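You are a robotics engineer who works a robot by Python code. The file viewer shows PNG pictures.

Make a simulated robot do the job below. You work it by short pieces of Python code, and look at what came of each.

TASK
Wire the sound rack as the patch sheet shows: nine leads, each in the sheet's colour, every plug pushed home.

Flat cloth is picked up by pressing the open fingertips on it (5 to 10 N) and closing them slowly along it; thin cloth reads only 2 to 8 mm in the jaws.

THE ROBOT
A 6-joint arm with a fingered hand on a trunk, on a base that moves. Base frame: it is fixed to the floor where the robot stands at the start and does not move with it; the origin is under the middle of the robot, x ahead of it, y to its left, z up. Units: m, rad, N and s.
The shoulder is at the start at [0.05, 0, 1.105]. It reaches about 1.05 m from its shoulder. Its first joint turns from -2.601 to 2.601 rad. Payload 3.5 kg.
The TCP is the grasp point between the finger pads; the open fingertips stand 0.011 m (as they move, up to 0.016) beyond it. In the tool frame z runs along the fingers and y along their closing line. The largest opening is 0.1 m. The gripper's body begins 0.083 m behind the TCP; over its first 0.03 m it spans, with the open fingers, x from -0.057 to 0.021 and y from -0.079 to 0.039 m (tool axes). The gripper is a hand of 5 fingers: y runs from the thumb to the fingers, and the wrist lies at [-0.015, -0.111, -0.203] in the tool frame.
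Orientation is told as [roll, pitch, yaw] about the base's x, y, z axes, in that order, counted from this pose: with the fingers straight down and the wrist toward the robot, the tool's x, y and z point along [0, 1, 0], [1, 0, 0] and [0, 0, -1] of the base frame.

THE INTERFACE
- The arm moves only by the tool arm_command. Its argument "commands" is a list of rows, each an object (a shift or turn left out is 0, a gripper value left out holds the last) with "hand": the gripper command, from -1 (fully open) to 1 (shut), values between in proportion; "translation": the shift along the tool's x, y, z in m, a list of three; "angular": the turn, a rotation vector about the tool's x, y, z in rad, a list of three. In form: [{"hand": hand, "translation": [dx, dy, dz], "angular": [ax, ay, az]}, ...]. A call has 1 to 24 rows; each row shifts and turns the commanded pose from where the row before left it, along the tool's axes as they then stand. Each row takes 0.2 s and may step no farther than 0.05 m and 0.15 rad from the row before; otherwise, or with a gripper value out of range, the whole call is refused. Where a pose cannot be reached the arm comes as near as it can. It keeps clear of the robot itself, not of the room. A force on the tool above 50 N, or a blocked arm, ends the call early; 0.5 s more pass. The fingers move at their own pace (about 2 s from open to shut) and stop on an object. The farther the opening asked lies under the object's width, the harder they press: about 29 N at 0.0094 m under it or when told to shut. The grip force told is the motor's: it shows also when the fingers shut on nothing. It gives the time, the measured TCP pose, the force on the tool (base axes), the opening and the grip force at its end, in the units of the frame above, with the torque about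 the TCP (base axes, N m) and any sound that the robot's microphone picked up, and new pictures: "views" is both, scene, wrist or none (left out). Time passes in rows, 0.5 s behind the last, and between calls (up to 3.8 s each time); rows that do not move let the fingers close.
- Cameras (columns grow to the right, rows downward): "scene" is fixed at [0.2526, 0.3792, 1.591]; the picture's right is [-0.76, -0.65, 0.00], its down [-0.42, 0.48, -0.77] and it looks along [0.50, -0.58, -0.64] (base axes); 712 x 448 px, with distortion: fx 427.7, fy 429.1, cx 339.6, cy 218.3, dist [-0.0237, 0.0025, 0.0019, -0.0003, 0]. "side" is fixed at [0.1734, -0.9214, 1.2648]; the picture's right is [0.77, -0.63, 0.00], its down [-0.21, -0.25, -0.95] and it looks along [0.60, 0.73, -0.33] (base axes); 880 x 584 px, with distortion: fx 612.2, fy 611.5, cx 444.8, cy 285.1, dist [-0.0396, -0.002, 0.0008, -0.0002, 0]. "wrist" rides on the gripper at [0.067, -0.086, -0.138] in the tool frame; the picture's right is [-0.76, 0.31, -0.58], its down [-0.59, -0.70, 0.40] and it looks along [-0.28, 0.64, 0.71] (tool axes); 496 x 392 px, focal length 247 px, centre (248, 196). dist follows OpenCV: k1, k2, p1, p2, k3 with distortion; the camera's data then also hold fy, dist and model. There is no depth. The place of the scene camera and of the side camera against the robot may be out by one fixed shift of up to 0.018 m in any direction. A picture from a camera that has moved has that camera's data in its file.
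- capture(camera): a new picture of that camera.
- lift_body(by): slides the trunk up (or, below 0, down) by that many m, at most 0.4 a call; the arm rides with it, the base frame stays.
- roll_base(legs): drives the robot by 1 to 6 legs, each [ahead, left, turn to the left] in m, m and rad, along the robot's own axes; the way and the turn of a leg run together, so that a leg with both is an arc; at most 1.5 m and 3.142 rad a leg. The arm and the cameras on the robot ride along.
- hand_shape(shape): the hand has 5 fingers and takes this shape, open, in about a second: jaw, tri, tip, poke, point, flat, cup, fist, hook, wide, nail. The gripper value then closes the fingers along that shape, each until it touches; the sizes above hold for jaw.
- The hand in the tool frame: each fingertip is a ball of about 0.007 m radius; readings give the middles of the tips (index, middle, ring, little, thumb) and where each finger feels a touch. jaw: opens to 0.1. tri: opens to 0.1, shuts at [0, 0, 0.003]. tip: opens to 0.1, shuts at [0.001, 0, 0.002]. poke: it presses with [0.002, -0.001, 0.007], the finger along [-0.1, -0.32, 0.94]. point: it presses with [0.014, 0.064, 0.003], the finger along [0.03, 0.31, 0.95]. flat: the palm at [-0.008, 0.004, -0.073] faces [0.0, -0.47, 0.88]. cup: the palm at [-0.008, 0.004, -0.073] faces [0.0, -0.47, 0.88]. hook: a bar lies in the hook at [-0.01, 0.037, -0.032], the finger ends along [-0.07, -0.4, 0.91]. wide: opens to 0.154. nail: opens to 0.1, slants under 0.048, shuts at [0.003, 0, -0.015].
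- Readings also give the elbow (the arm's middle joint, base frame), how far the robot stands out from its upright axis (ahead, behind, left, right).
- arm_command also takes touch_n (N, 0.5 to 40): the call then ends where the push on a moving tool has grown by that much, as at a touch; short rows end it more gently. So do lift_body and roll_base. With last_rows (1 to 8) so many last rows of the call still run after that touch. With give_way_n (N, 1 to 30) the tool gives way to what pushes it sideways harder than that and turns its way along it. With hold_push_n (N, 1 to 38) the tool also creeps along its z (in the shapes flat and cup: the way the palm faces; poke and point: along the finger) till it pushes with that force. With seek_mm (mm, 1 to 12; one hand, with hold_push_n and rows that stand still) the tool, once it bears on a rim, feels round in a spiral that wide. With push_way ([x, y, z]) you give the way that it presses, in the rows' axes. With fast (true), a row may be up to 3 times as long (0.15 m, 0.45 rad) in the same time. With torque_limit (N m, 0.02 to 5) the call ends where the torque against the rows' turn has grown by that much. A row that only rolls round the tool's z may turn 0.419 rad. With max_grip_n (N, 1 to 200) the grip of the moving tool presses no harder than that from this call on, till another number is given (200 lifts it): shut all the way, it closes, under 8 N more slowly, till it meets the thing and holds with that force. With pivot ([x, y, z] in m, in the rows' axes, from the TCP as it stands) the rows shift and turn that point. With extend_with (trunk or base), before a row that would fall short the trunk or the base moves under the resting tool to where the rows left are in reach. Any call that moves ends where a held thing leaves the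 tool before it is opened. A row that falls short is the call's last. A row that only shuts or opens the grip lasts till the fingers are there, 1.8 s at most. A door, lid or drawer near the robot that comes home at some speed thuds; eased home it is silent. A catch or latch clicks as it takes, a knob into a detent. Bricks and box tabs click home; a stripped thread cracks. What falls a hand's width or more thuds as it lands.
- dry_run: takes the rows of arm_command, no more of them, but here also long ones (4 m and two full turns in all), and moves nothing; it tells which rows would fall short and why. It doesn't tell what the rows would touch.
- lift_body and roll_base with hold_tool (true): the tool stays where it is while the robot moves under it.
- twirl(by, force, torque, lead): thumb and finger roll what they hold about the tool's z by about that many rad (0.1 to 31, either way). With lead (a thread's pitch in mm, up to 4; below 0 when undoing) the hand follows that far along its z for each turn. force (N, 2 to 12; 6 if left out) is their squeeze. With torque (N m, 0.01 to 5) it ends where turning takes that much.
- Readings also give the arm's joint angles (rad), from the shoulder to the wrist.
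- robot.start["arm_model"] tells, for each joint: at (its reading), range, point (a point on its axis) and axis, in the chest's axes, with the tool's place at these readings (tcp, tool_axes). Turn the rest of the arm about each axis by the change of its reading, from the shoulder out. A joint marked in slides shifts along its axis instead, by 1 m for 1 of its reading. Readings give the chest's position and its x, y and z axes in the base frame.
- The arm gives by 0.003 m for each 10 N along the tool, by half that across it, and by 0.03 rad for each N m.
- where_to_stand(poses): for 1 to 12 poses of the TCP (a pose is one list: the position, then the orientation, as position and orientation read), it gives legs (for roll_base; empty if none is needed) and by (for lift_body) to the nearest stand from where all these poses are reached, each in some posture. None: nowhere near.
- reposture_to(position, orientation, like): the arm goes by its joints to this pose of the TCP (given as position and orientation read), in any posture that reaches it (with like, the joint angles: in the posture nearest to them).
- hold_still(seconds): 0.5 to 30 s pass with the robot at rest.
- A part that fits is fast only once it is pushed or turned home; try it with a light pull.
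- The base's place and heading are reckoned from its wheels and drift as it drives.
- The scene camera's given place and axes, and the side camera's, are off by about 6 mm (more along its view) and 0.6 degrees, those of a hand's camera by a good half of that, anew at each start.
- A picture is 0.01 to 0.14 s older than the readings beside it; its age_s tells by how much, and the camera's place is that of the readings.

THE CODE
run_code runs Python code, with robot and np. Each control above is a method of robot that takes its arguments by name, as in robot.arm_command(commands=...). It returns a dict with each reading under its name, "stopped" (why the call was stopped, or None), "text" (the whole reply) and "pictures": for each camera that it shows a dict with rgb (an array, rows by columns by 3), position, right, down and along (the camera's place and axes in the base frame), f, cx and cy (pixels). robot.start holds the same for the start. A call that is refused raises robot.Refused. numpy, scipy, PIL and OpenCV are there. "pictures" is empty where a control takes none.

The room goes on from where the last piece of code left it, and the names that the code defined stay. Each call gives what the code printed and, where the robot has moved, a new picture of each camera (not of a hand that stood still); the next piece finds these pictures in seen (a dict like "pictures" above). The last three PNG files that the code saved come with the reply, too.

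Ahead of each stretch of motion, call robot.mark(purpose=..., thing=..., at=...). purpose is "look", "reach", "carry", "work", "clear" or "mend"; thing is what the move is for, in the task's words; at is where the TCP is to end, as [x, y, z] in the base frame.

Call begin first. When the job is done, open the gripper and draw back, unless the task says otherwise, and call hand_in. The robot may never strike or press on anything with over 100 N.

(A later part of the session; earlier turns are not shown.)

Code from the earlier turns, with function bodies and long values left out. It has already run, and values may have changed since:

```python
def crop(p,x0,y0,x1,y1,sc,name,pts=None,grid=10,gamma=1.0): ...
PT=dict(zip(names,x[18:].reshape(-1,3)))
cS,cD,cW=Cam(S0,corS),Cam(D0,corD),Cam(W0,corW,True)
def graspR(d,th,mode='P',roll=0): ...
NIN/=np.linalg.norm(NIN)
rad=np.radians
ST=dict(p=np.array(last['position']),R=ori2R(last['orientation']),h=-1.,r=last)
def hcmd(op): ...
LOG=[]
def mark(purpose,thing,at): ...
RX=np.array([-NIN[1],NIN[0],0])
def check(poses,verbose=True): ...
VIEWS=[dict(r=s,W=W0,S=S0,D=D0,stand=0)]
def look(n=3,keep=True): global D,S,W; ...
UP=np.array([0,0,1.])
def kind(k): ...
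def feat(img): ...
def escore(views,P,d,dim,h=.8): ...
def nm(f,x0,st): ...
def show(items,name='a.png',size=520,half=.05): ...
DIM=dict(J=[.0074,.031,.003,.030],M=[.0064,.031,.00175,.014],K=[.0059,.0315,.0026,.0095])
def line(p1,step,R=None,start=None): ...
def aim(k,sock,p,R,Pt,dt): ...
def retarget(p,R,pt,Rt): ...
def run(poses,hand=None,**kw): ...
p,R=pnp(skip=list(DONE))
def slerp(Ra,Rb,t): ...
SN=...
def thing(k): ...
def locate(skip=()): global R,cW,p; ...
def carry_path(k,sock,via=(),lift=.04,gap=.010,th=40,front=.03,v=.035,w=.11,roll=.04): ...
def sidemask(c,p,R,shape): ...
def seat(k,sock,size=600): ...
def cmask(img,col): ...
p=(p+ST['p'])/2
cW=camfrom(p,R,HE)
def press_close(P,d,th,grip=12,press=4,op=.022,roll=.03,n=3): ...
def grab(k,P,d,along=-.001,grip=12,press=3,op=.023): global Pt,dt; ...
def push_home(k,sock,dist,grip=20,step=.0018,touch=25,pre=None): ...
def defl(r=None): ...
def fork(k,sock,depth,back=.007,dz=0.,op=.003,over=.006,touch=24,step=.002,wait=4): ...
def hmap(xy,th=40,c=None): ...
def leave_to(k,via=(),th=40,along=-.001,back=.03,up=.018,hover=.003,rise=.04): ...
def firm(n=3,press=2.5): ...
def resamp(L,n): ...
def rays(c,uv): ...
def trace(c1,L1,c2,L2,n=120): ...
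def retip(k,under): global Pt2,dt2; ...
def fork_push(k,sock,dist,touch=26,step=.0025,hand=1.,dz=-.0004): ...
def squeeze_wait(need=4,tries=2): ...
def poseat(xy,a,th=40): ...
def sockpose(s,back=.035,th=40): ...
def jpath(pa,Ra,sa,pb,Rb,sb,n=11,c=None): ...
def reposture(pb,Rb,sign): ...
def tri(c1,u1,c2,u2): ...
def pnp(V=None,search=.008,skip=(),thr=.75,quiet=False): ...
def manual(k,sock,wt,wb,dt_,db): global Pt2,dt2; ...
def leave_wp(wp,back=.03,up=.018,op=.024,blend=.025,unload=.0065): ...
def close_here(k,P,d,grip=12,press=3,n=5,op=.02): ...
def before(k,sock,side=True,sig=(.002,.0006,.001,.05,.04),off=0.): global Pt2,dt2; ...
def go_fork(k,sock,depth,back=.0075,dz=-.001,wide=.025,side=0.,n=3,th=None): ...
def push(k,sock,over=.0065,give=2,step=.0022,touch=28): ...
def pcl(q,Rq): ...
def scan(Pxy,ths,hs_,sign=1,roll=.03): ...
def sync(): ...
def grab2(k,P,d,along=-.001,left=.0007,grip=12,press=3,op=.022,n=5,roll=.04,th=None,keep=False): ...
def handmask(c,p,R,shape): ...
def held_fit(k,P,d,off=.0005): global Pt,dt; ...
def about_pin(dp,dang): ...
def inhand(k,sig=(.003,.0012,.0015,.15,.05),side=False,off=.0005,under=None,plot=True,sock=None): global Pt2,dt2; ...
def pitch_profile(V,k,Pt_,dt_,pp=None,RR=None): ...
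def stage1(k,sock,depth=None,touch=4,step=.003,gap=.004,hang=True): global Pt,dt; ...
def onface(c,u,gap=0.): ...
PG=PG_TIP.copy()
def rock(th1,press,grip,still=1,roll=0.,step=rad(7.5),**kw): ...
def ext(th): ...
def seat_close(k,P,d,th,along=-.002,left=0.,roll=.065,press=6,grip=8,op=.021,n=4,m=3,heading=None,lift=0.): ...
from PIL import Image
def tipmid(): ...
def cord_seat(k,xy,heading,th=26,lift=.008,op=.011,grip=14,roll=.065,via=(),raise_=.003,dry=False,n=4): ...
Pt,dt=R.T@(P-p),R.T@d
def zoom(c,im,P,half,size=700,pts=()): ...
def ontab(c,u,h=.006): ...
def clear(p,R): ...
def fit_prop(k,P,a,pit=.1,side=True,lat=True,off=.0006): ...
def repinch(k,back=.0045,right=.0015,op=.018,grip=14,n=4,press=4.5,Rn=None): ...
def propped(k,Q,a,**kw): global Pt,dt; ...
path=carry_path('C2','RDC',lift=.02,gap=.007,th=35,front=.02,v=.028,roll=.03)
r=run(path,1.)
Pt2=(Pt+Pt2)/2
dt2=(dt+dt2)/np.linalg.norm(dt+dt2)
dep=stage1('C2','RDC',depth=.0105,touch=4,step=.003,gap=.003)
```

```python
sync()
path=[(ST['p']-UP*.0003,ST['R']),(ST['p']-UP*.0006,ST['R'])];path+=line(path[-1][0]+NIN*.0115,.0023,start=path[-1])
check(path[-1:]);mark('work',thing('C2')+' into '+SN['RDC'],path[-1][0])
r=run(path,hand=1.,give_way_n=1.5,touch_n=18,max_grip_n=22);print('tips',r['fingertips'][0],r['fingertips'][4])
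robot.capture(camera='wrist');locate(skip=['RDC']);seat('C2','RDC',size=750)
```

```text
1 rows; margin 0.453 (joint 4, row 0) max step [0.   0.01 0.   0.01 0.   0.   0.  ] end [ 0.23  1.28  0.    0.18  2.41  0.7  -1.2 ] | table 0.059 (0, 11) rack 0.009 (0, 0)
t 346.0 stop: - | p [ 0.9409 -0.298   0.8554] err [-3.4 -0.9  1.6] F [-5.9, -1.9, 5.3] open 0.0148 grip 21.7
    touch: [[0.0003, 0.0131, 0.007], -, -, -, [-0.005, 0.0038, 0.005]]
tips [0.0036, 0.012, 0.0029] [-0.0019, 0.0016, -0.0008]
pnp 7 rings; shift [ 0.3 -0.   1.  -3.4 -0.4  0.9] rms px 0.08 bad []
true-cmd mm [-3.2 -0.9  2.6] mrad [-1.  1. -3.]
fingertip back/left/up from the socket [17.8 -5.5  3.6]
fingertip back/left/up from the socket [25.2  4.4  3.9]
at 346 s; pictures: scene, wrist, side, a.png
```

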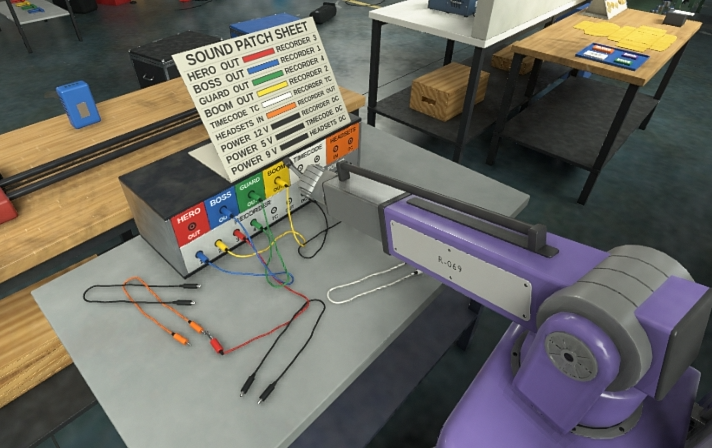

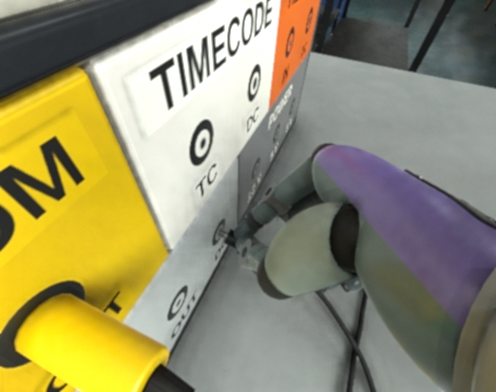

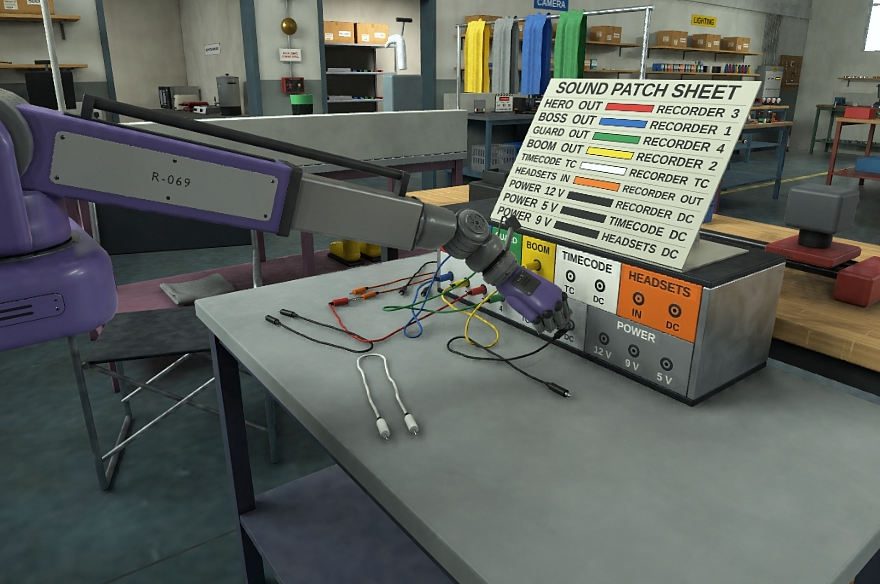

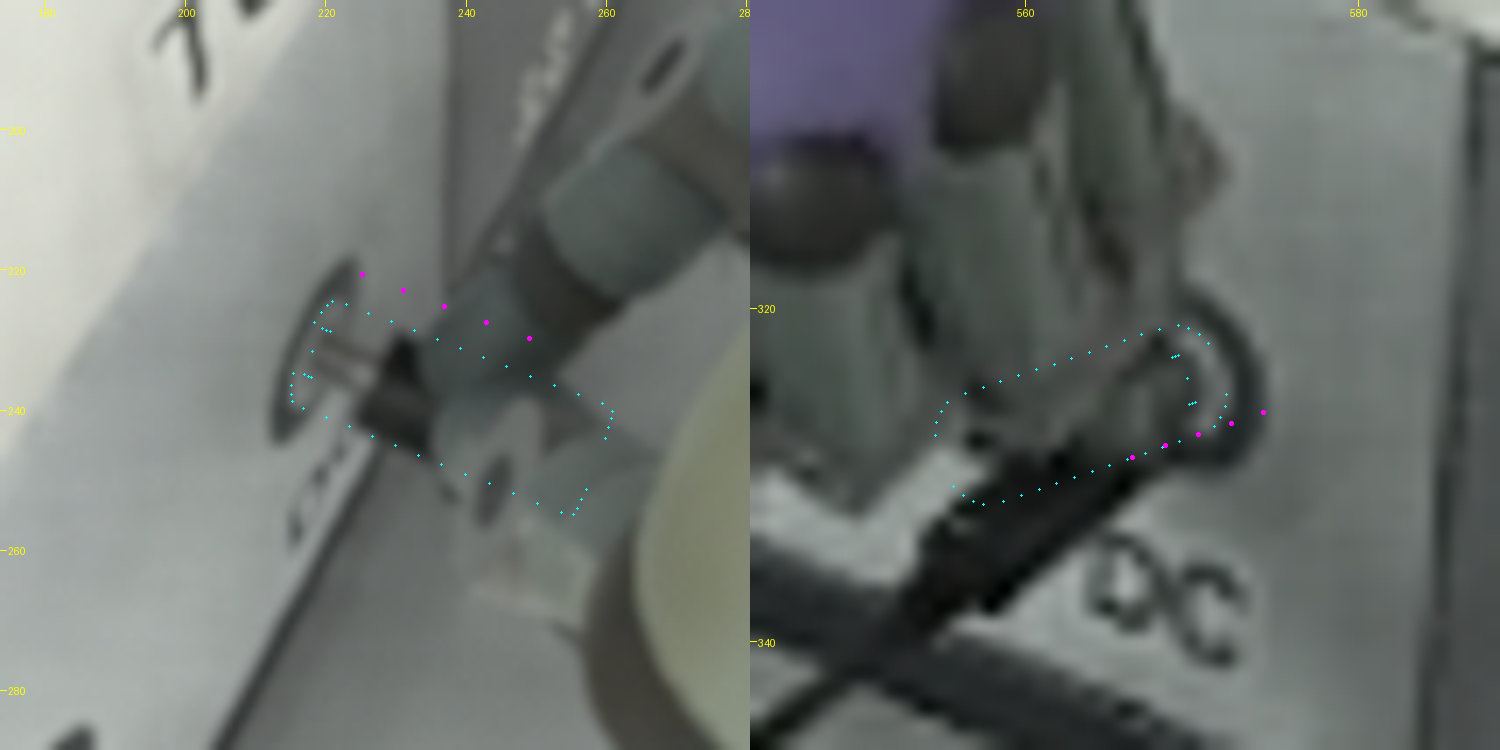

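```python
print(len(VIEWS),[round(v['r']['time'],1) for v in VIEWS[-6:]])
T=[]
for v in VIEWS[-3:]:
    T.append(np.array(crop(v['W']['rgb'],180,200,250,255,9,None,grid=10,gamma=.7)))
T2=[]
for v in VIEWS[-3:]:
    T2.append(np.array(crop(v['D']['rgb'],545,313,580,341,18,None,grid=5,gamma=.6)))
Image.fromarray(np.vstack([np.hstack(T),np.hstack(T2)])).save('a.png')
print(ST['r']['text'])
for i in list(range(8,16))+list(range(25,32))+list(range(47,53))+list(range(58,72))+list(range(77,83))+list(range(86,91)):
    r=LOG[i];print(i,'%.1f'%r['time'],np.round(r['position'],4),r['contact_force'],r['finger_force'],(r['stopped'] or '')[:40],[l for l in r['text'].split('\n') if 'heard' in l])
```

```text
116 [331.9, 336.1, 339.5, 342.0, 344.1, 346.0]
time: 346.0
position: [0.9415, -0.2963, 0.8554]
orientation: [0.605, 0.036, -1.529]
contact_force: [-5.9, -1.9, 5.3]
wrist_torque: [-0.03, 0.01, -0.12]
opening: 0.0148
finger_force: 21.7
shape: tip
fingertips: [[0.0036, 0.012, 0.0029], [-0.0083, -0.0145, -0.0484], [-0.0232, -0.0188, -0.0563], [-0.0322, -0.0166, -0.0633], [-0.0019, 0.0016, -0.0008]]
touch: [[0.0003, 0.0131, 0.007], -, -, -, [-0.005, 0.0038, 0.005]]
joint angles: [0.234, 1.286, 0.0, 0.173, 2.407, 0.71, -1.196]
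elbow: [0.7154, -0.1732, 1.0485]
joints allow a turn about the tool's z of: [0.873, -0.873]
trunk travel left (down, up): [-0.697, 0.013]
robot x, y, heading: [0.1494, -0.0519, 0.003]
stands out: [0.807, 0.346, 0.31, 0.31]
chest position: [0.1507, -0.0516, 1.2024]
chest axes: [[1.0, 0.0023, 0.0002], [-0.0023, 1.0, -0.0002], [-0.0002, 0.0002, 1.0]]
8 20.0 [0.7832 0.0442 0.8389] [-0.2, -0.7, 0.3] 2.3  []
9 22.4 [ 0.9153 -0.0668  0.8551] [0.0, -0.8, -0.3] 3.7  []
10 25.5 [ 0.9441 -0.0665  0.8576] [-1.1, -1.0, 1.7] 5.3 stopped in row 13: the force on the tool []
11 29.4 [ 0.9352 -0.067   0.8518] [-2.2, 0.3, -0.1] 18.3  []
12 31.4 [ 0.9435 -0.0671  0.8504] [-5.0, 2.3, 1.5] 18.4 stopped in row 8: the force on the tool  []
13 34.2 [ 0.9525 -0.0672  0.8512] [-3.1, 0.0, -0.4] 18.0 stopped in row 12: the force on the tool []
14 37.9 [ 0.9282 -0.0682  0.8531] [-0.5, -0.1, 0.0] 2.6  []
15 41.9 [ 0.9417 -0.0686  0.8588] [-13.6, 2.3, 1.4] 0.9  ['heard: snap']
25 74.1 [ 0.9367 -0.0153  0.8464] [-0.2, -0.1, 0.0] 14.5  []
26 76.5 [ 0.9397 -0.0129  0.8538] [-3.1, 0.2, -0.7] 13.9 stopped in row 9: the force on the tool  []
27 79.8 [ 0.956  -0.0153  0.8526] [-22.6, -0.3, -9.0] 21.5  []
28 81.9 [ 0.9367 -0.0126  0.85  ] [0.1, 0.1, -0.4] 0.1  []
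29 84.8 [ 0.9356 -0.0134  0.8536] [0.7, 2.3, 0.6] 20.0  []
30 87.8 [ 0.9462 -0.0122  0.8545] [-10.8, 2.1, 0.3] 19.9  []
31 90.5 [ 0.96   -0.0115  0.8557] [-15.9, 0.4, -0.4] 19.7  ['heard: snap']
47 137.2 [ 0.9116 -0.2128  0.9429] [-1.3, -0.1, -0.5] 6.0  []
48 139.3 [ 0.933  -0.2123  0.945 ] [-3.4, -0.8, -0.7] 9.0  []
49 142.7 [ 0.9544 -0.2124  0.953 ] [-6.1, -0.8, 11.0] 14.1  []
50 144.3 [ 0.9253 -0.2133  0.939 ] [0.0, -0.4, 1.2] 0.2  []
51 146.0 [ 0.9224 -0.215   0.9419] [-0.6, 0.6, -0.5] 0.1  []
52 147.9 [ 0.9325 -0.2168  0.9439] [-9.1, 1.0, 0.7] 4.8  ['heard: snap']
58 163.2 [ 0.8095 -0.0847  0.8726] [0.4, -0.2, -0.4] 5.6  []
59 165.0 [ 0.9159 -0.116   0.8574] [0.6, -0.5, -0.8] 5.4  []
60 167.4 [ 0.9359 -0.118   0.8584] [-2.8, 0.0, 1.0] 9.9  []
61 171.1 [ 0.9138 -0.1199  0.8516] [-0.8, 0.6, -0.2] 5.5  []
62 173.8 [ 0.9341 -0.1206  0.856 ] [-13.7, 1.2, 1.2] 5.1  ['heard: snap']
63 177.8 [ 0.7545 -0.4334  0.818 ] [0.6, 0.7, -1.1] 0.0  []
64 181.1 [ 0.7477 -0.4414  0.8117] [0.0, 0.8, 2.4] 12.4  []
65 185.1 [ 0.924  -0.1295  0.9433] [-0.1, -0.1, -0.4] 11.3  []
66 187.5 [ 0.9465 -0.1287  0.9451] [-0.9, -0.4, 1.3] 12.1 stopped in row 8: the force on the tool  []
67 192.4 [ 0.9124 -0.129   0.9413] [-0.4, 0.0, -0.5] 0.1  []
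68 195.1 [ 0.9334 -0.1302  0.9421] [-15.1, 3.7, 3.4] 11.9  []
69 198.2 [ 0.9228 -0.1282  0.9403] [-0.6, -0.3, 0.2] 0.0  []
70 200.0 [ 0.9226 -0.128   0.9401] [-0.9, 0.6, 0.3] 12.7  []
71 202.1 [ 0.9334 -0.1303  0.9418] [-14.9, 2.6, 0.5] 12.1  ['heard: snap']
77 220.7 [ 0.9126 -0.0407  0.9436] [-0.1, -0.3, 0.5] 11.5  []
78 223.0 [ 0.9349 -0.04    0.944 ] [-1.3, 0.4, -0.1] 12.3 stopped in row 8: the force on the tool  []
79 226.7 [ 0.9151 -0.0424  0.9409] [-0.9, -0.8, 0.9] 5.3  []
80 229.5 [ 0.935  -0.0433  0.9451] [-19.4, 1.8, 5.6] 12.0  []
81 231.0 [ 0.9302 -0.0427  0.9406] [3.6, -0.8, 4.9] 11.5  []
82 233.1 [ 0.9373 -0.0428  0.9432] [-11.5, 0.9, 2.4] 12.9  ['heard: snap']
86 248.0 [0.9286 0.0467 0.8542] [-0.2, -0.4, 0.3] 5.0  []
87 250.2 [0.9512 0.0418 0.8607] [-4.1, 0.3, 0.2] 8.3  []
88 254.7 [0.9197 0.0451 0.8523] [-1.8, 0.1, -0.6] 5.0  []
89 255.9 [0.9171 0.0453 0.8527] [-0.9, 0.8, 0.4] 5.1  []
90 259.0 [0.9425 0.0458 0.8545] [-13.8, 1.8, 0.9] 11.9  ['heard: snap']
at 346 s; pictures: a.png
```

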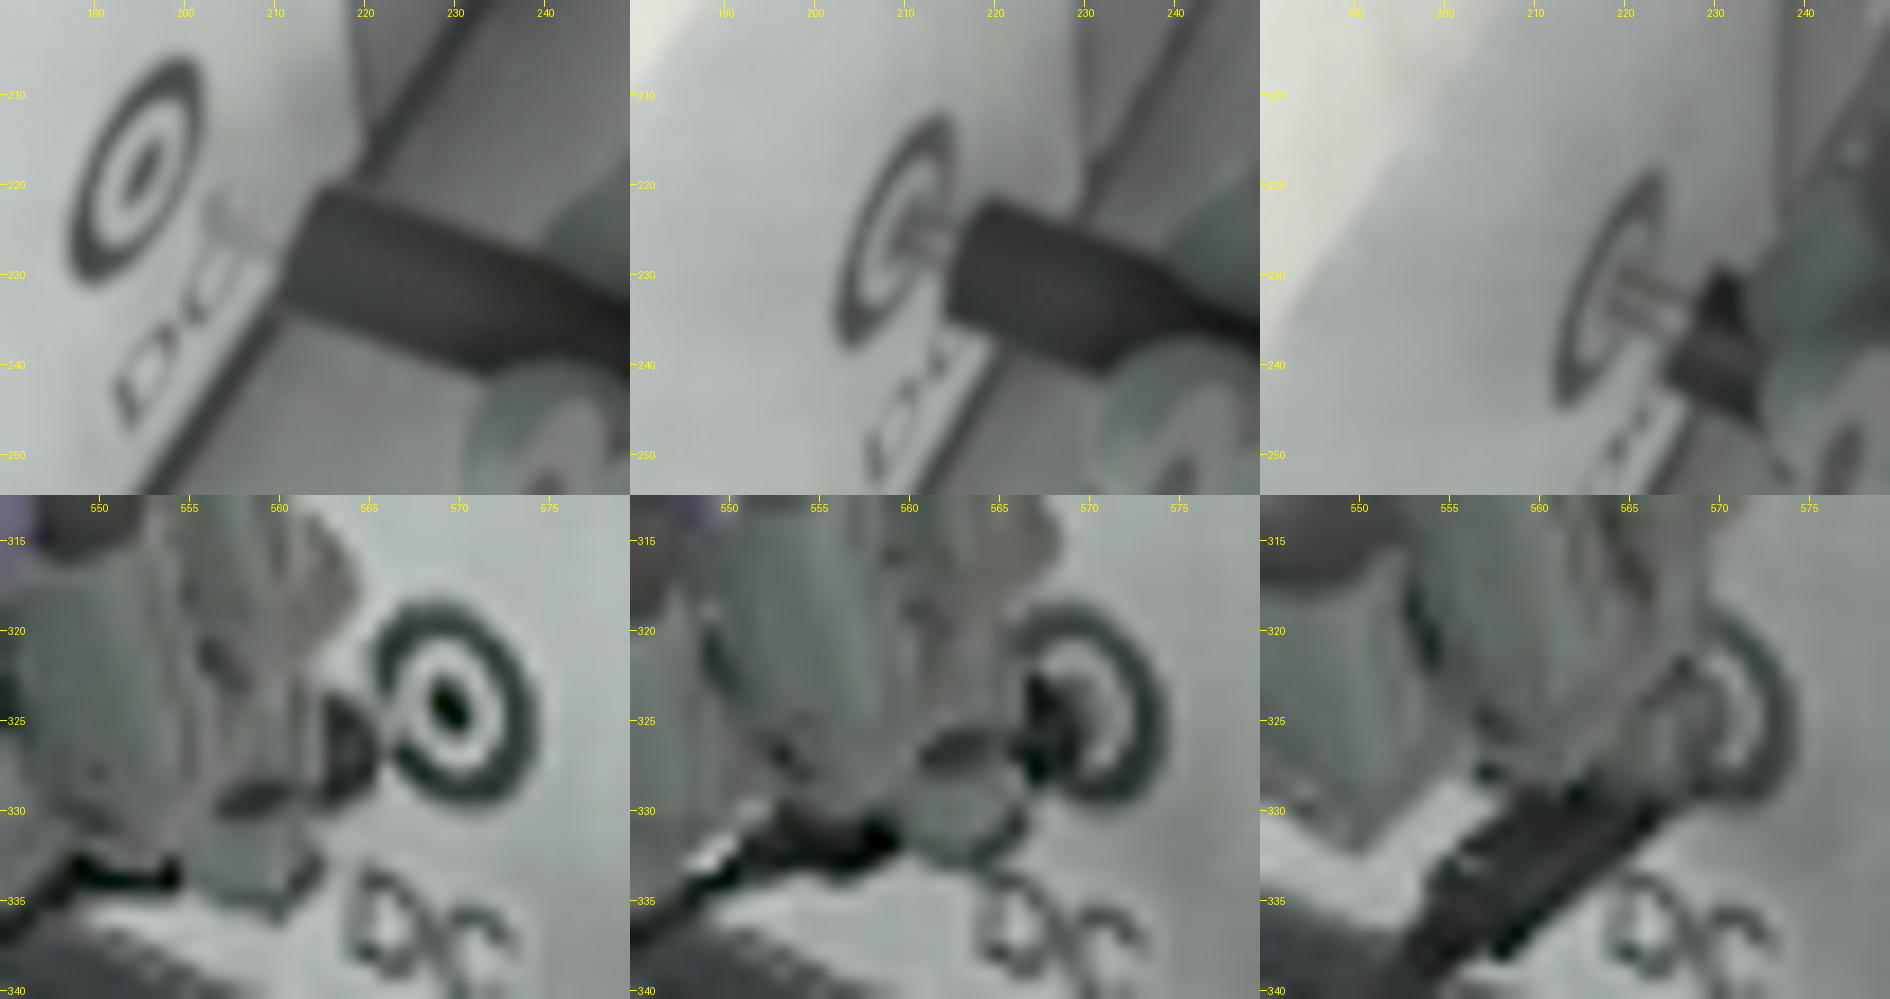

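```python
def to_fork(k,sock,depth,back=.0075,dz=-.0005,wide=.024,side=0.,th=None,unload=True):
    dm=DIM[kind(k)];gap=dm[3]-depth;Rn=R if th is None else graspR(NIN,rad(th),roll=.04)
    pn=PT[sock]-NIN*(gap+dm[1]+back)+UP*dz+RX*side-Rn@PG
    p0=p.copy();e=pn-p0;lat=RX*(e@RX);Ra=R.copy()
    path=[(p0+lat*.3,Ra),(p0+lat,Ra)]+[(p0+lat+(e-lat)*f,slerp(Ra,Rn,f)) for f in(.25,.6,.9,1)]
    mark('work',thing(k)+' into '+SN[sock],pn)
    r=run(path,hand=hcmd(wide),max_grip_n=12);ST['h']=hcmd(wide)
    print('tips',r['fingertips'][0],r['fingertips'][4])
    robot.capture(camera='wrist');locate(skip=[sock]);seat(k,sock,size=750)
ST['p']=p-2*defl()
to_fork('C2','RDC',.0027)
```

```text
t 347.7 stop: - | p [ 0.9177 -0.3008  0.8548] err [1.4 1.5 1.1] F [-0.1, -0.2, -0.9] open 0.0236 grip 0.1
tips [-0.0003, 0.0196, 0.0046] [-0.0004, -0.0203, 0.0028]
pnp 7 rings; shift [-0.8 -1.  -0.7 -0.2 -0.6 -0.1] rms px 0.06 bad []
true-cmd mm [0.6 0.5 0.3] mrad [ 1. -2.  5.]
fingertip back/left/up from the socket [ 43.4 -17.9  -2.6]
fingertip back/left/up from the socket [47.9 21.7  0.2]
at 348 s; pictures: scene, wrist, side, a.png
```

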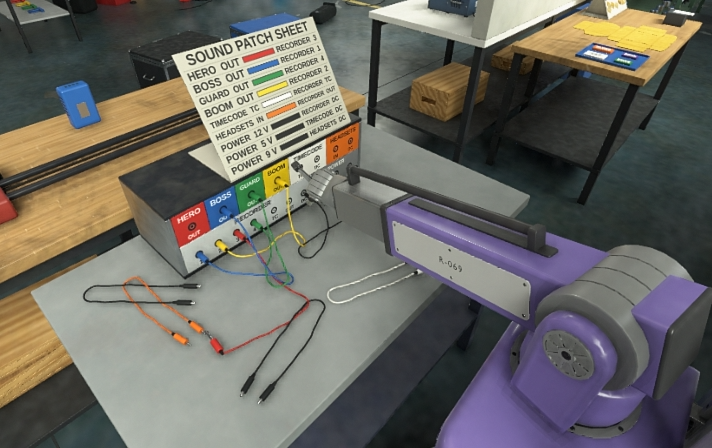

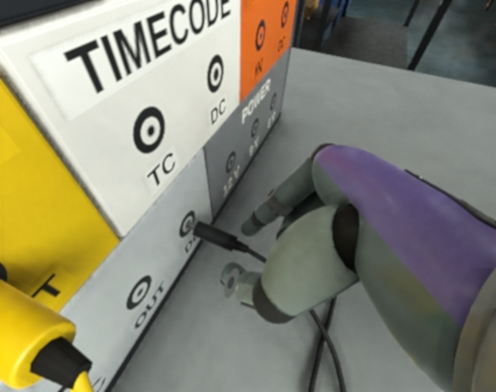

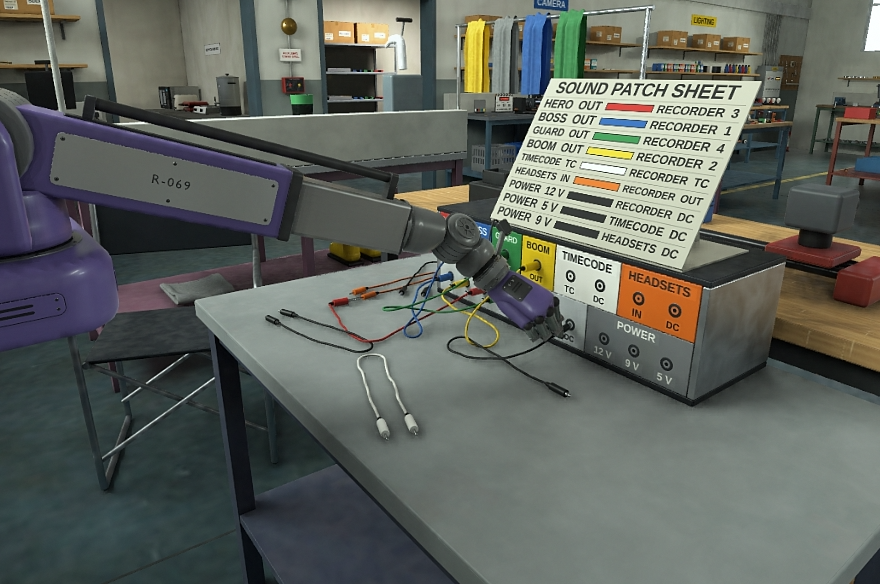

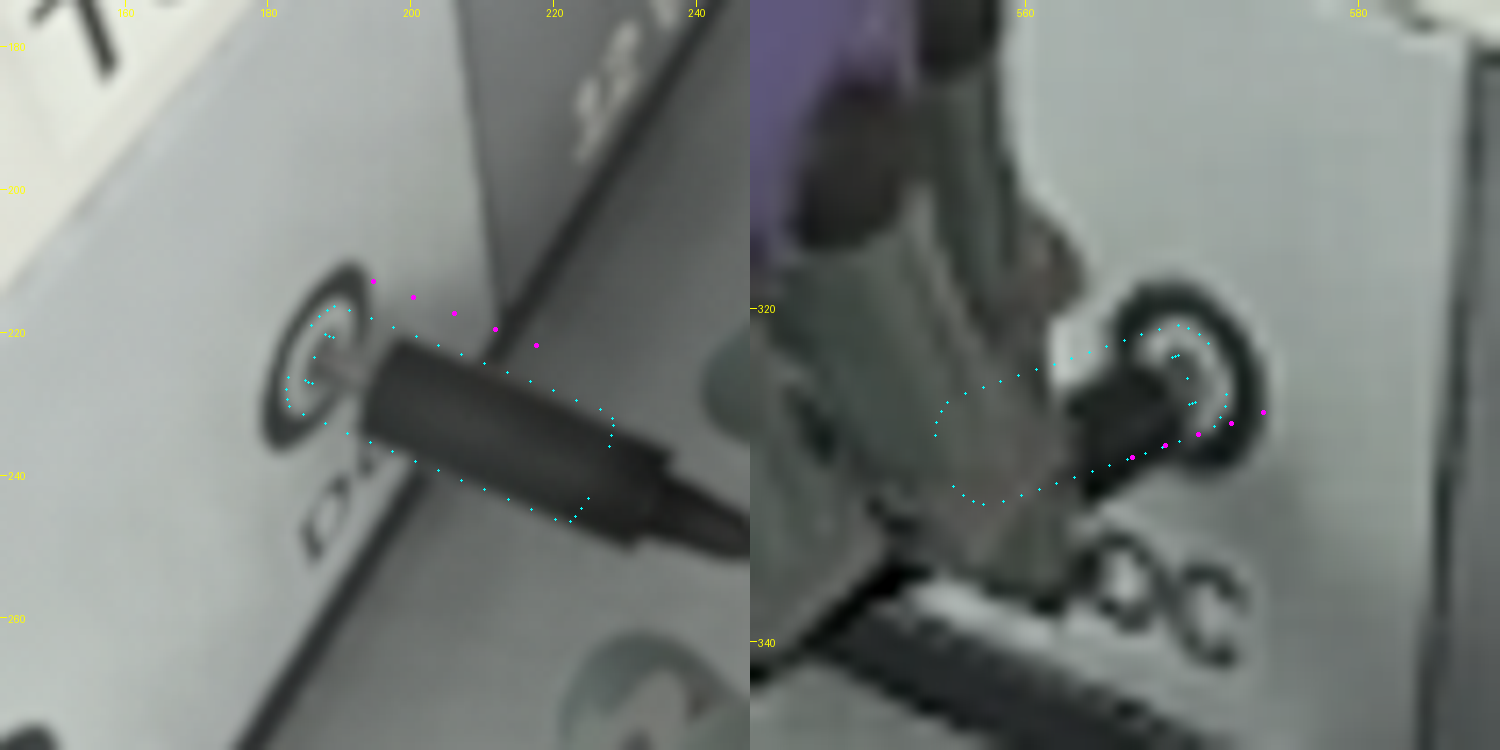

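```python
def fit_hang2(k,sock,depth=.003,side=True,plot=True):
    dm=DIM[kind(k)];vs=[(cW,feat(W['f32']),1,handmask(cW,p,R,W['rgb'].shape))]
    if side: vs.append((cD,feat(D['f32']),.7,sidemask(cD,p,R,D['rgb'].shape)))
    def un(x):
        d=NIN+RX*x[1]+UP*x[2];d/=np.linalg.norm(d);return PT[sock]+NIN*x[0]-d*(dm[1]/2+dm[3]),d
    res=[]
    for p0 in(0,.07,.14):
        x=np.array([depth,0,p0])
        for h in(1.4,.8): o=nm(lambda x:-escore(vs,*un(x),dm,h),x,[.001,.02,.03]);x=o.x
        res.append((o.fun,x));print(round(o.fun,3),x.round(4))
    x=min(res,key=lambda v:v[0])[1];Q,d=un(x);B=Q-d*(dm[1]/2+.007)-PT[sock]
    print('depth %.1f; boot back/left/up'%(x[0]*1e3),(np.array([-B@NIN,B@RX,B[2]])*1e3).round(1))
    if plot: show([(c,im['rgb'],Q,d,dm,[PT[sock]]) for c,im in((cW,W),(cD,D))],size=750,half=.04)
    return Q,d
Qh,dh=fit_hang2('C2','RDC')
```

```text
-3.729 [0.0027 0.0564 0.1484]
-3.729 [0.0027 0.0565 0.1484]
-3.729 [0.0027 0.0565 0.1484]
depth 2.7; boot back/left/up [44.7 -2.7 -7. ]
at 348 s; pictures: a.png
```

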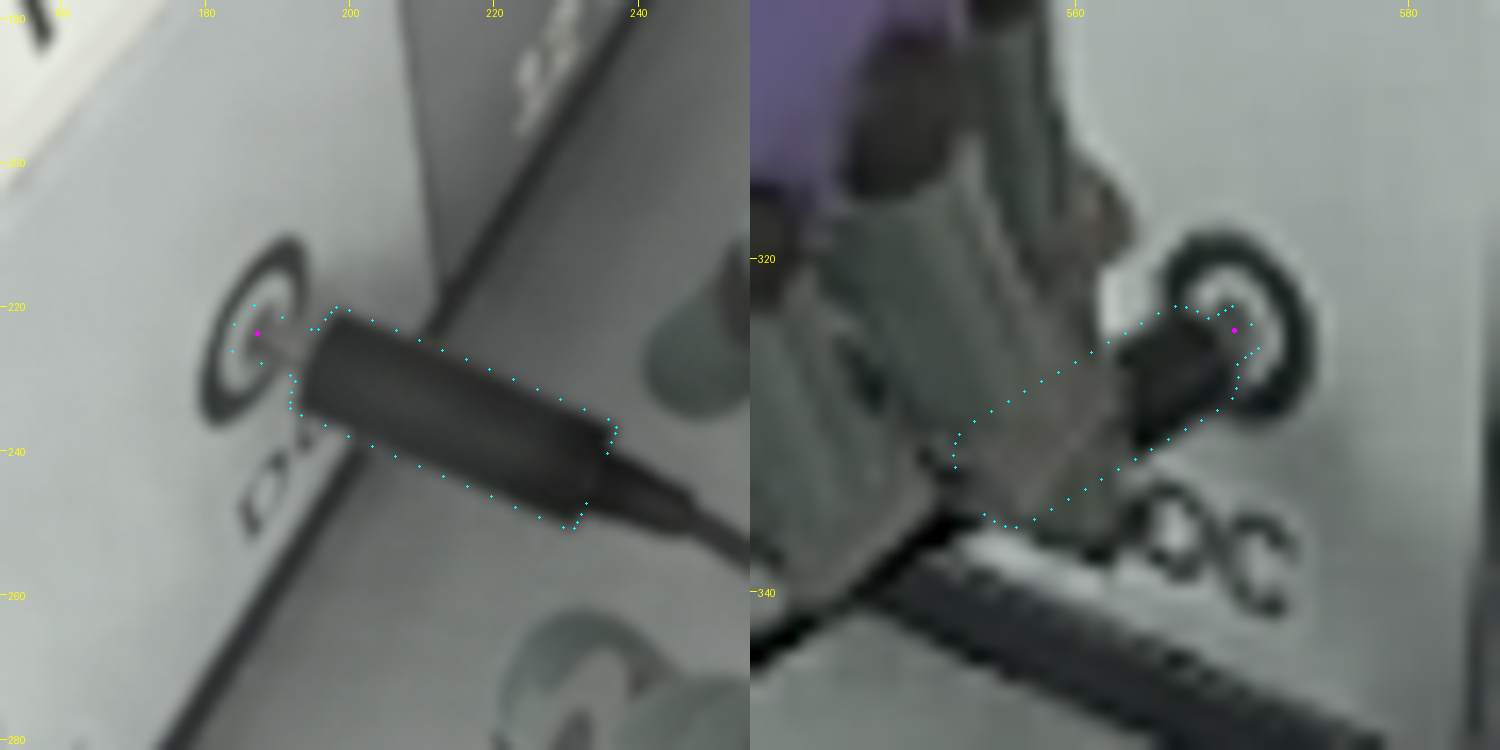

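```python
def regrip(k,sock,Q,d,along=-.007,under=.002,left=.0008,grip=24,op=.022,n=4,rows=(.25,.6,.9,1)):
    c1=Q+d*along-UP*under+RX*left;pn=c1-R@PG
    p1,R1=retarget(p,R,pn,R);p0=ST['p'].copy()
    path=[(p0+(p1-p0)*f,R1) for f in rows]+[(p1,R1)]*n
    check(path);mark('work',thing(k)+' into '+SN[sock],p1)
    r=run(path,[hcmd(op)]*len(rows)+[1.]*n,max_grip_n=grip);ST['h']=1.
    print('tips',r['fingertips'][0],r['fingertips'][4])
    robot.capture(camera='wrist');locate(skip=[sock])
    for t in (np.array(r['fingertips'])@R.T+p)[[0,4]]: e=t-PT[sock];print('fingertip back/left/up from the socket',(np.array([-e@NIN,e@RX,e[2]])*1e3).round(1))
    return fit_hang2(k,sock)
Qh,dh=regrip('C2','RDC',Qh,dh)
```

```text
8 rows; margin 0.457 (joint 4, row 0) max step [0.   0.   0.   0.01 0.01 0.   0.01] end [ 0.25  1.27  0.    0.17  2.4   0.69 -1.19] | table 0.053 (3, 11) rack 0.021 (3, 0)
t 351.4 stop: stopped in row 8: the held thing left the tool; the commanded pose is now t | p [ 0.9321 -0.3023  0.8498] err [-0.2  2.3  2.7] F [-0.5, -0.4, 0.2] open 0.0058 grip 0.0
    mean force: [0.06, -0.35, -0.1]
tips [0.0011, 0.0153, 0.003] [0.0012, -0.0058, 0.0039]
pnp 7 rings; shift [ 0.6 -0.5 -1.3 -0.1 -1.1 -0.1] rms px 0.08 bad []
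true-cmd mm [ 0.6 -0.5 -1.3] mrad [-0.  1.  0.]
fingertip back/left/up from the socket [ 27.7 -14.   -5.9]
fingertip back/left/up from the socket [28.9  7.1 -5.8]
-2.389 [0.0054 0.3481 0.0795]
-2.208 [ 0.0025  0.1295 -0.3913]
-2.103 [ 0.0114 -0.0689  0.1396]
depth 5.4; boot back/left/up [ 39.8 -15.7  -3.6]
at 351 s; pictures: scene, wrist, side, a.png
```

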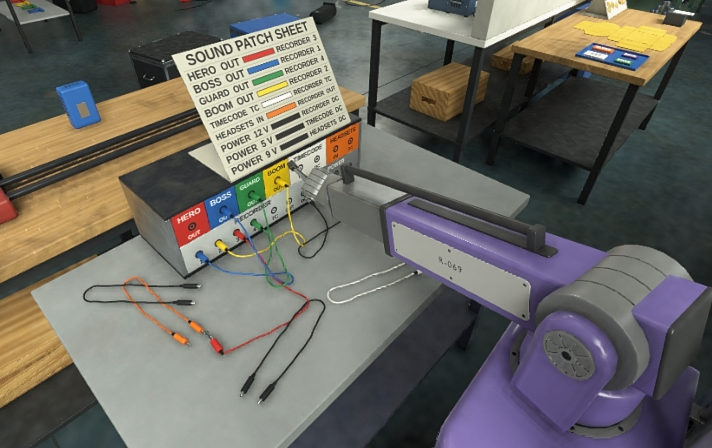

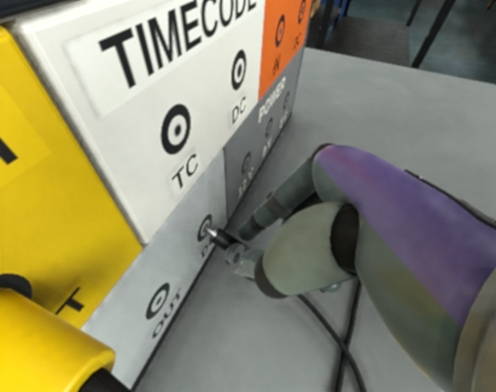

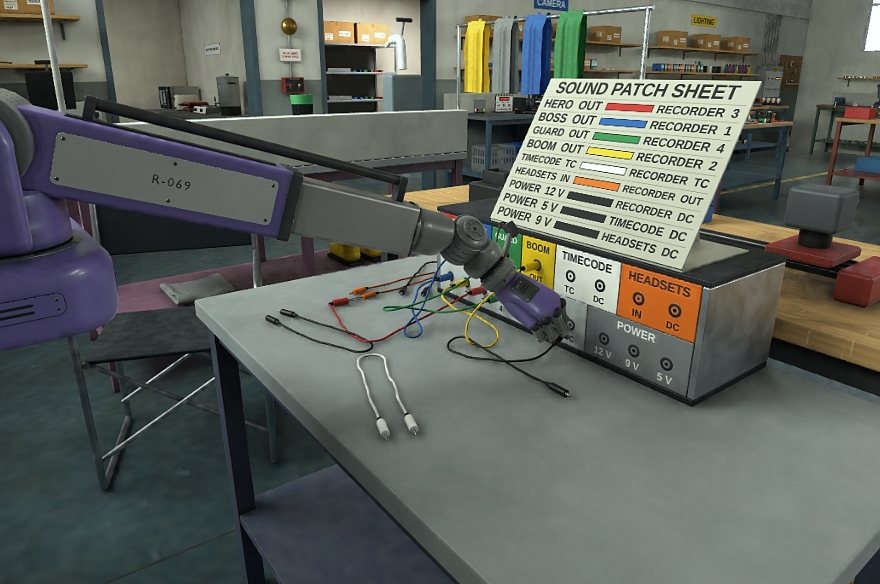

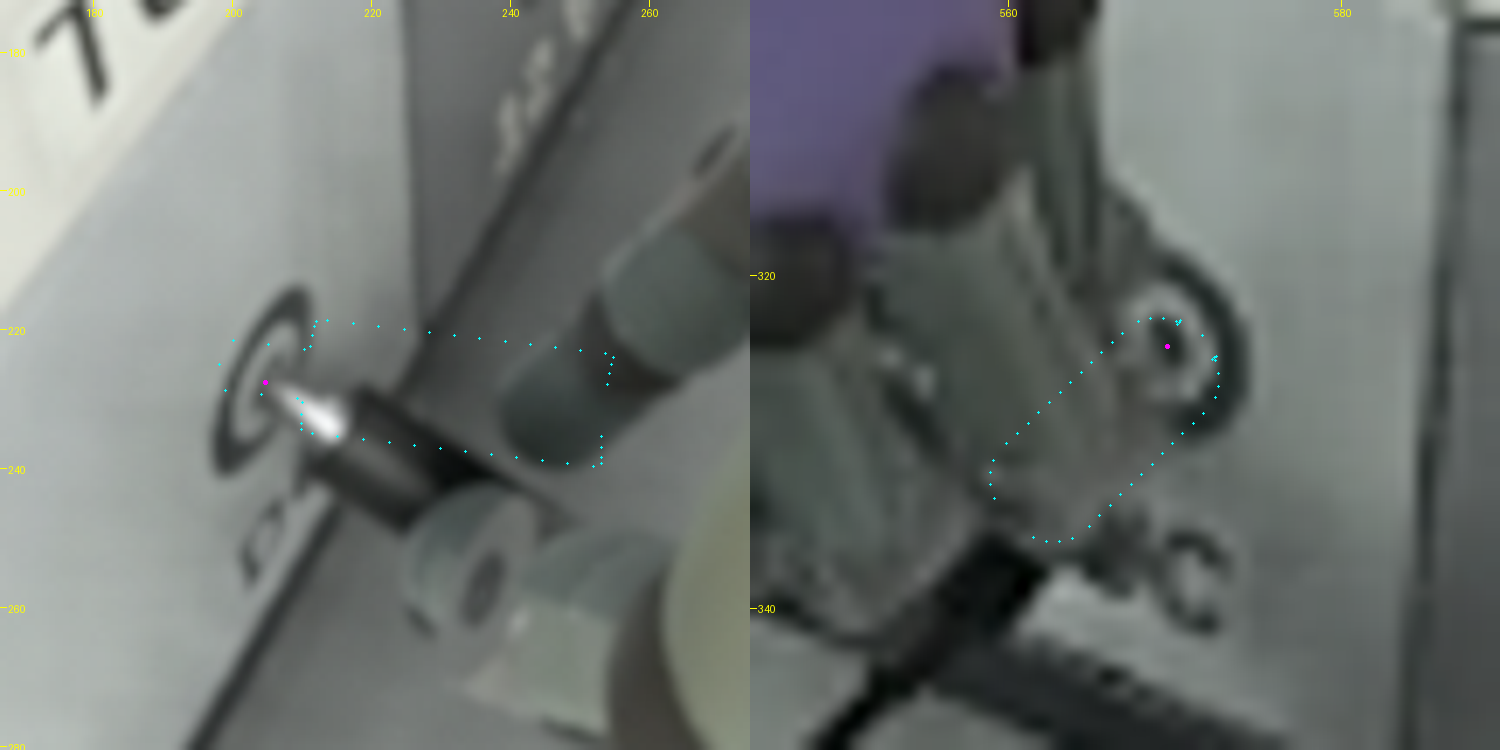

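```python
DIM['K']=(.0056,.0315,.0025,.0095)
look()
def fit_free(k,T0,d0,side=True,sig=.002,scene=False):
    dm=DIM[kind(k)];vs=[(cW,feat(W['f32']),1,handmask(cW,p,R,W['rgb'].shape))]
    if side: vs.append((cD,feat(D['f32']),.7,sidemask(cD,p,R,D['rgb'].shape)))
    def un(x):
        d=NIN+RX*x[3]+UP*x[4];d/=np.linalg.norm(d);return T0+NIN*x[0]+RX*x[1]+UP*x[2]-d*(dm[1]/2+dm[3]),d
    res=[]
    for u0 in d0:
        x=np.array([0,0,0,*u0])
        for h in(1.4,.8): o=nm(lambda x:-escore(vs,*un(x),dm,h)+.012*np.sum((x[:3]/sig)**2),x,[.001,.001,.001,.04,.06]);x=o.x
        res.append((o.fun,x));print(round(o.fun,3),x.round(4))
    x=min(res,key=lambda v:v[0])[1];return un(x)
Qh,dh=fit_free('C2',PT['RDC'],[(0,.3),(0,.5),(.1,.7),(-.1,.4)])
show([(c,im['rgb'],Qh,dh,DIM['K'],[PT['RDC']]) for c,im in((cW,W),(cD,D),(cS,S))],size=620,half=.04)
crop(D['rgb'],500,300,600,380,12,'b.png',grid=10,gamma=.6);
```

```text
-2.162 [ 0.0037 -0.0006 -0.0029  0.0802  0.4736]
-2.581 [ 0.0026 -0.0019 -0.0064  0.265   0.8565]
-2.188 [ 0.0011  0.0001 -0.0004  0.1549  0.7334]
-1.788 [ 0.0012 -0.0009  0.0001 -0.0732  0.3642]
at 351 s; pictures: a.png, b.png
```

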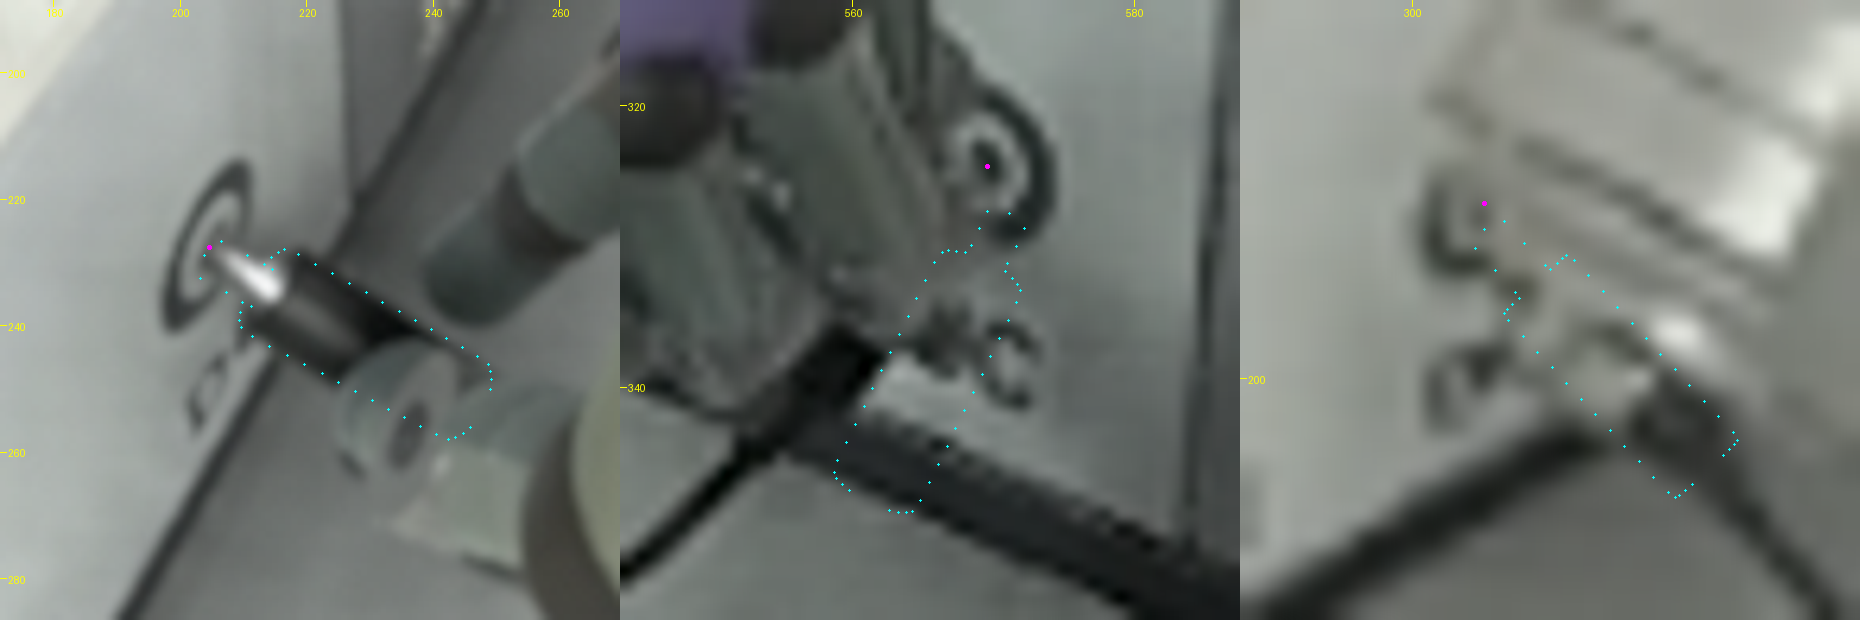

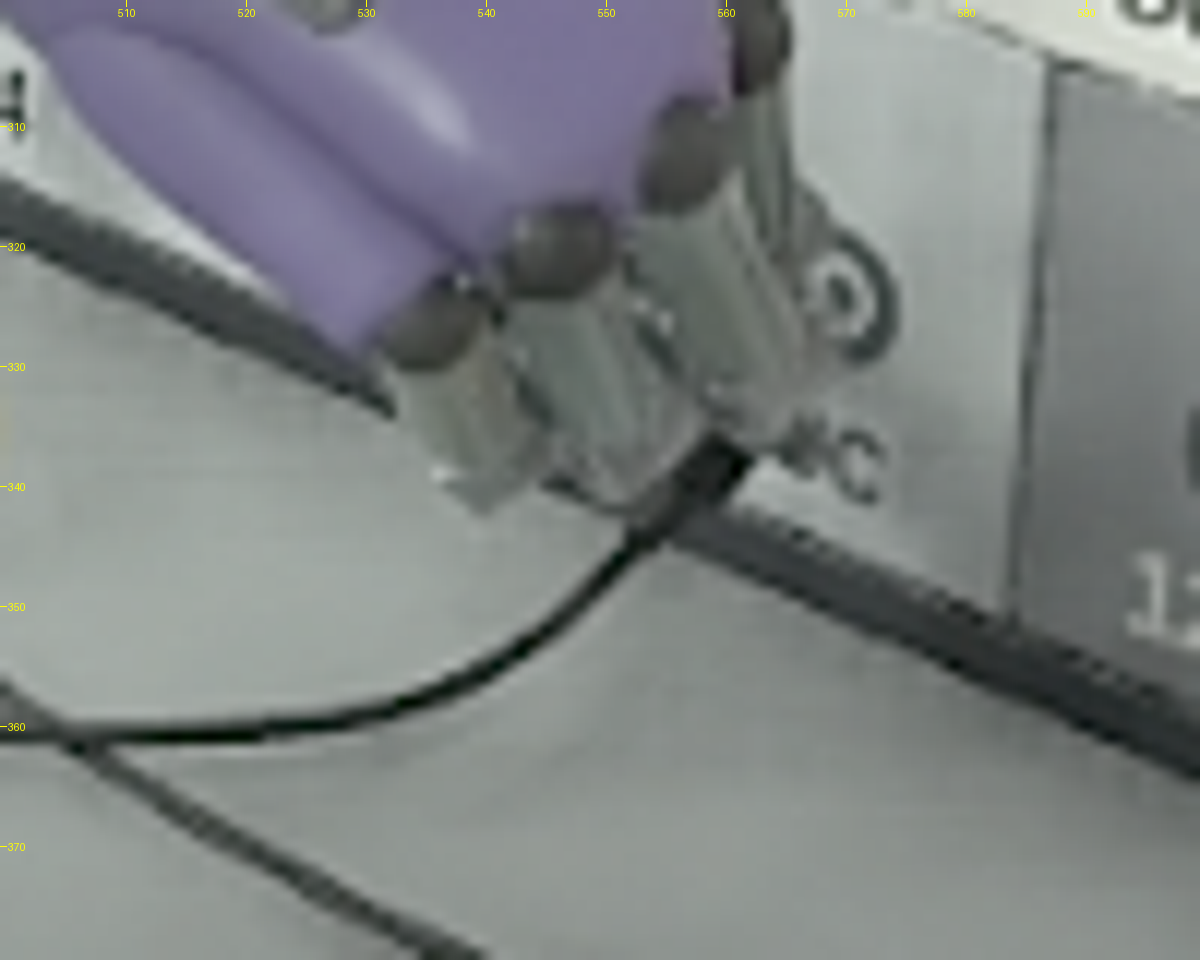

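```python
def axis2(c1,u1,c2,u2):
    a=rays(c1,u1);b=rays(c2,u2);n1=np.cross(*a);n2=np.cross(*b);d=np.cross(n1,n2);d/=np.linalg.norm(d)
    pt=lambda c,r,n,o:c.t+r*((o-c.t)@n)/(r@n)
    A=[pt(c1,r,n2,c2.t) for r in a];B=[pt(c2,r,n1,c1.t) for r in b]
    return d*np.sign(d@(A[0]-A[1])),A,B
rel=lambda X,s:(np.array([-(X-PT[s])@NIN,(X-PT[s])@RX,(X-PT[s])[2]])*1e3).round(1)
d_,A,B=axis2(cW,[(214.5,234),(236,246.8)],cD,[(557.3,339.5),(552.5,345)])
print(d_,[rel(x,'RDC') for x in A+B],rel(A[0]+d_*.0095,'RDC'))
d_,A,B=axis2(cW,[(214.5,234),(236,246.8)],cD,[(567.5,327.5),(557.3,339.5)])
print(d_,[rel(x,'RDC') for x in A+B],rel(A[0]+d_*.0095,'RDC'))
Qh=A[0]-d_*.01575;dh=d_
tw=np.array(ST['r']['fingertips'])[[0,4]]@R.T+p
for t in tw: e=t-Qh;print(rel(t,'RDC'),'along',e@dh,'dist',np.linalg.norm(e-dh*(e@dh)))
show([(c,im['rgb'],Qh,dh,DIM['K'],[PT['RDC']]) for c,im in((cW,W),(cD,D),(cS,S))],size=620,half=.04)
```

```text
[0.8805 0.0324 0.473 ] [array([ 7. , -1. , -5.6]), array([ 23.7,  -2.4, -14.6]), array([ 32.6,  -3.1, -19.4]), array([ 45. ,  -4.1, -26. ])] [-1.3 -0.3 -1.1]
[0.875  0.0379 0.4826] [array([ 7.1, -0.8, -5.3]), array([ 23.8,  -2.3, -14.5]), array([ 5.6, -0.7, -4.4]), array([ 32.6,  -3.1, -19.4])] [-1.2 -0.1 -0.7]
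[ 27.7 -14.   -5.9] along -0.0035057609636736644 dist 0.01504954136020165
[28.9  7.1 -5.8] along -0.0029376151936471835 dist 0.013751006169834797
at 351 s; pictures: a.png
```

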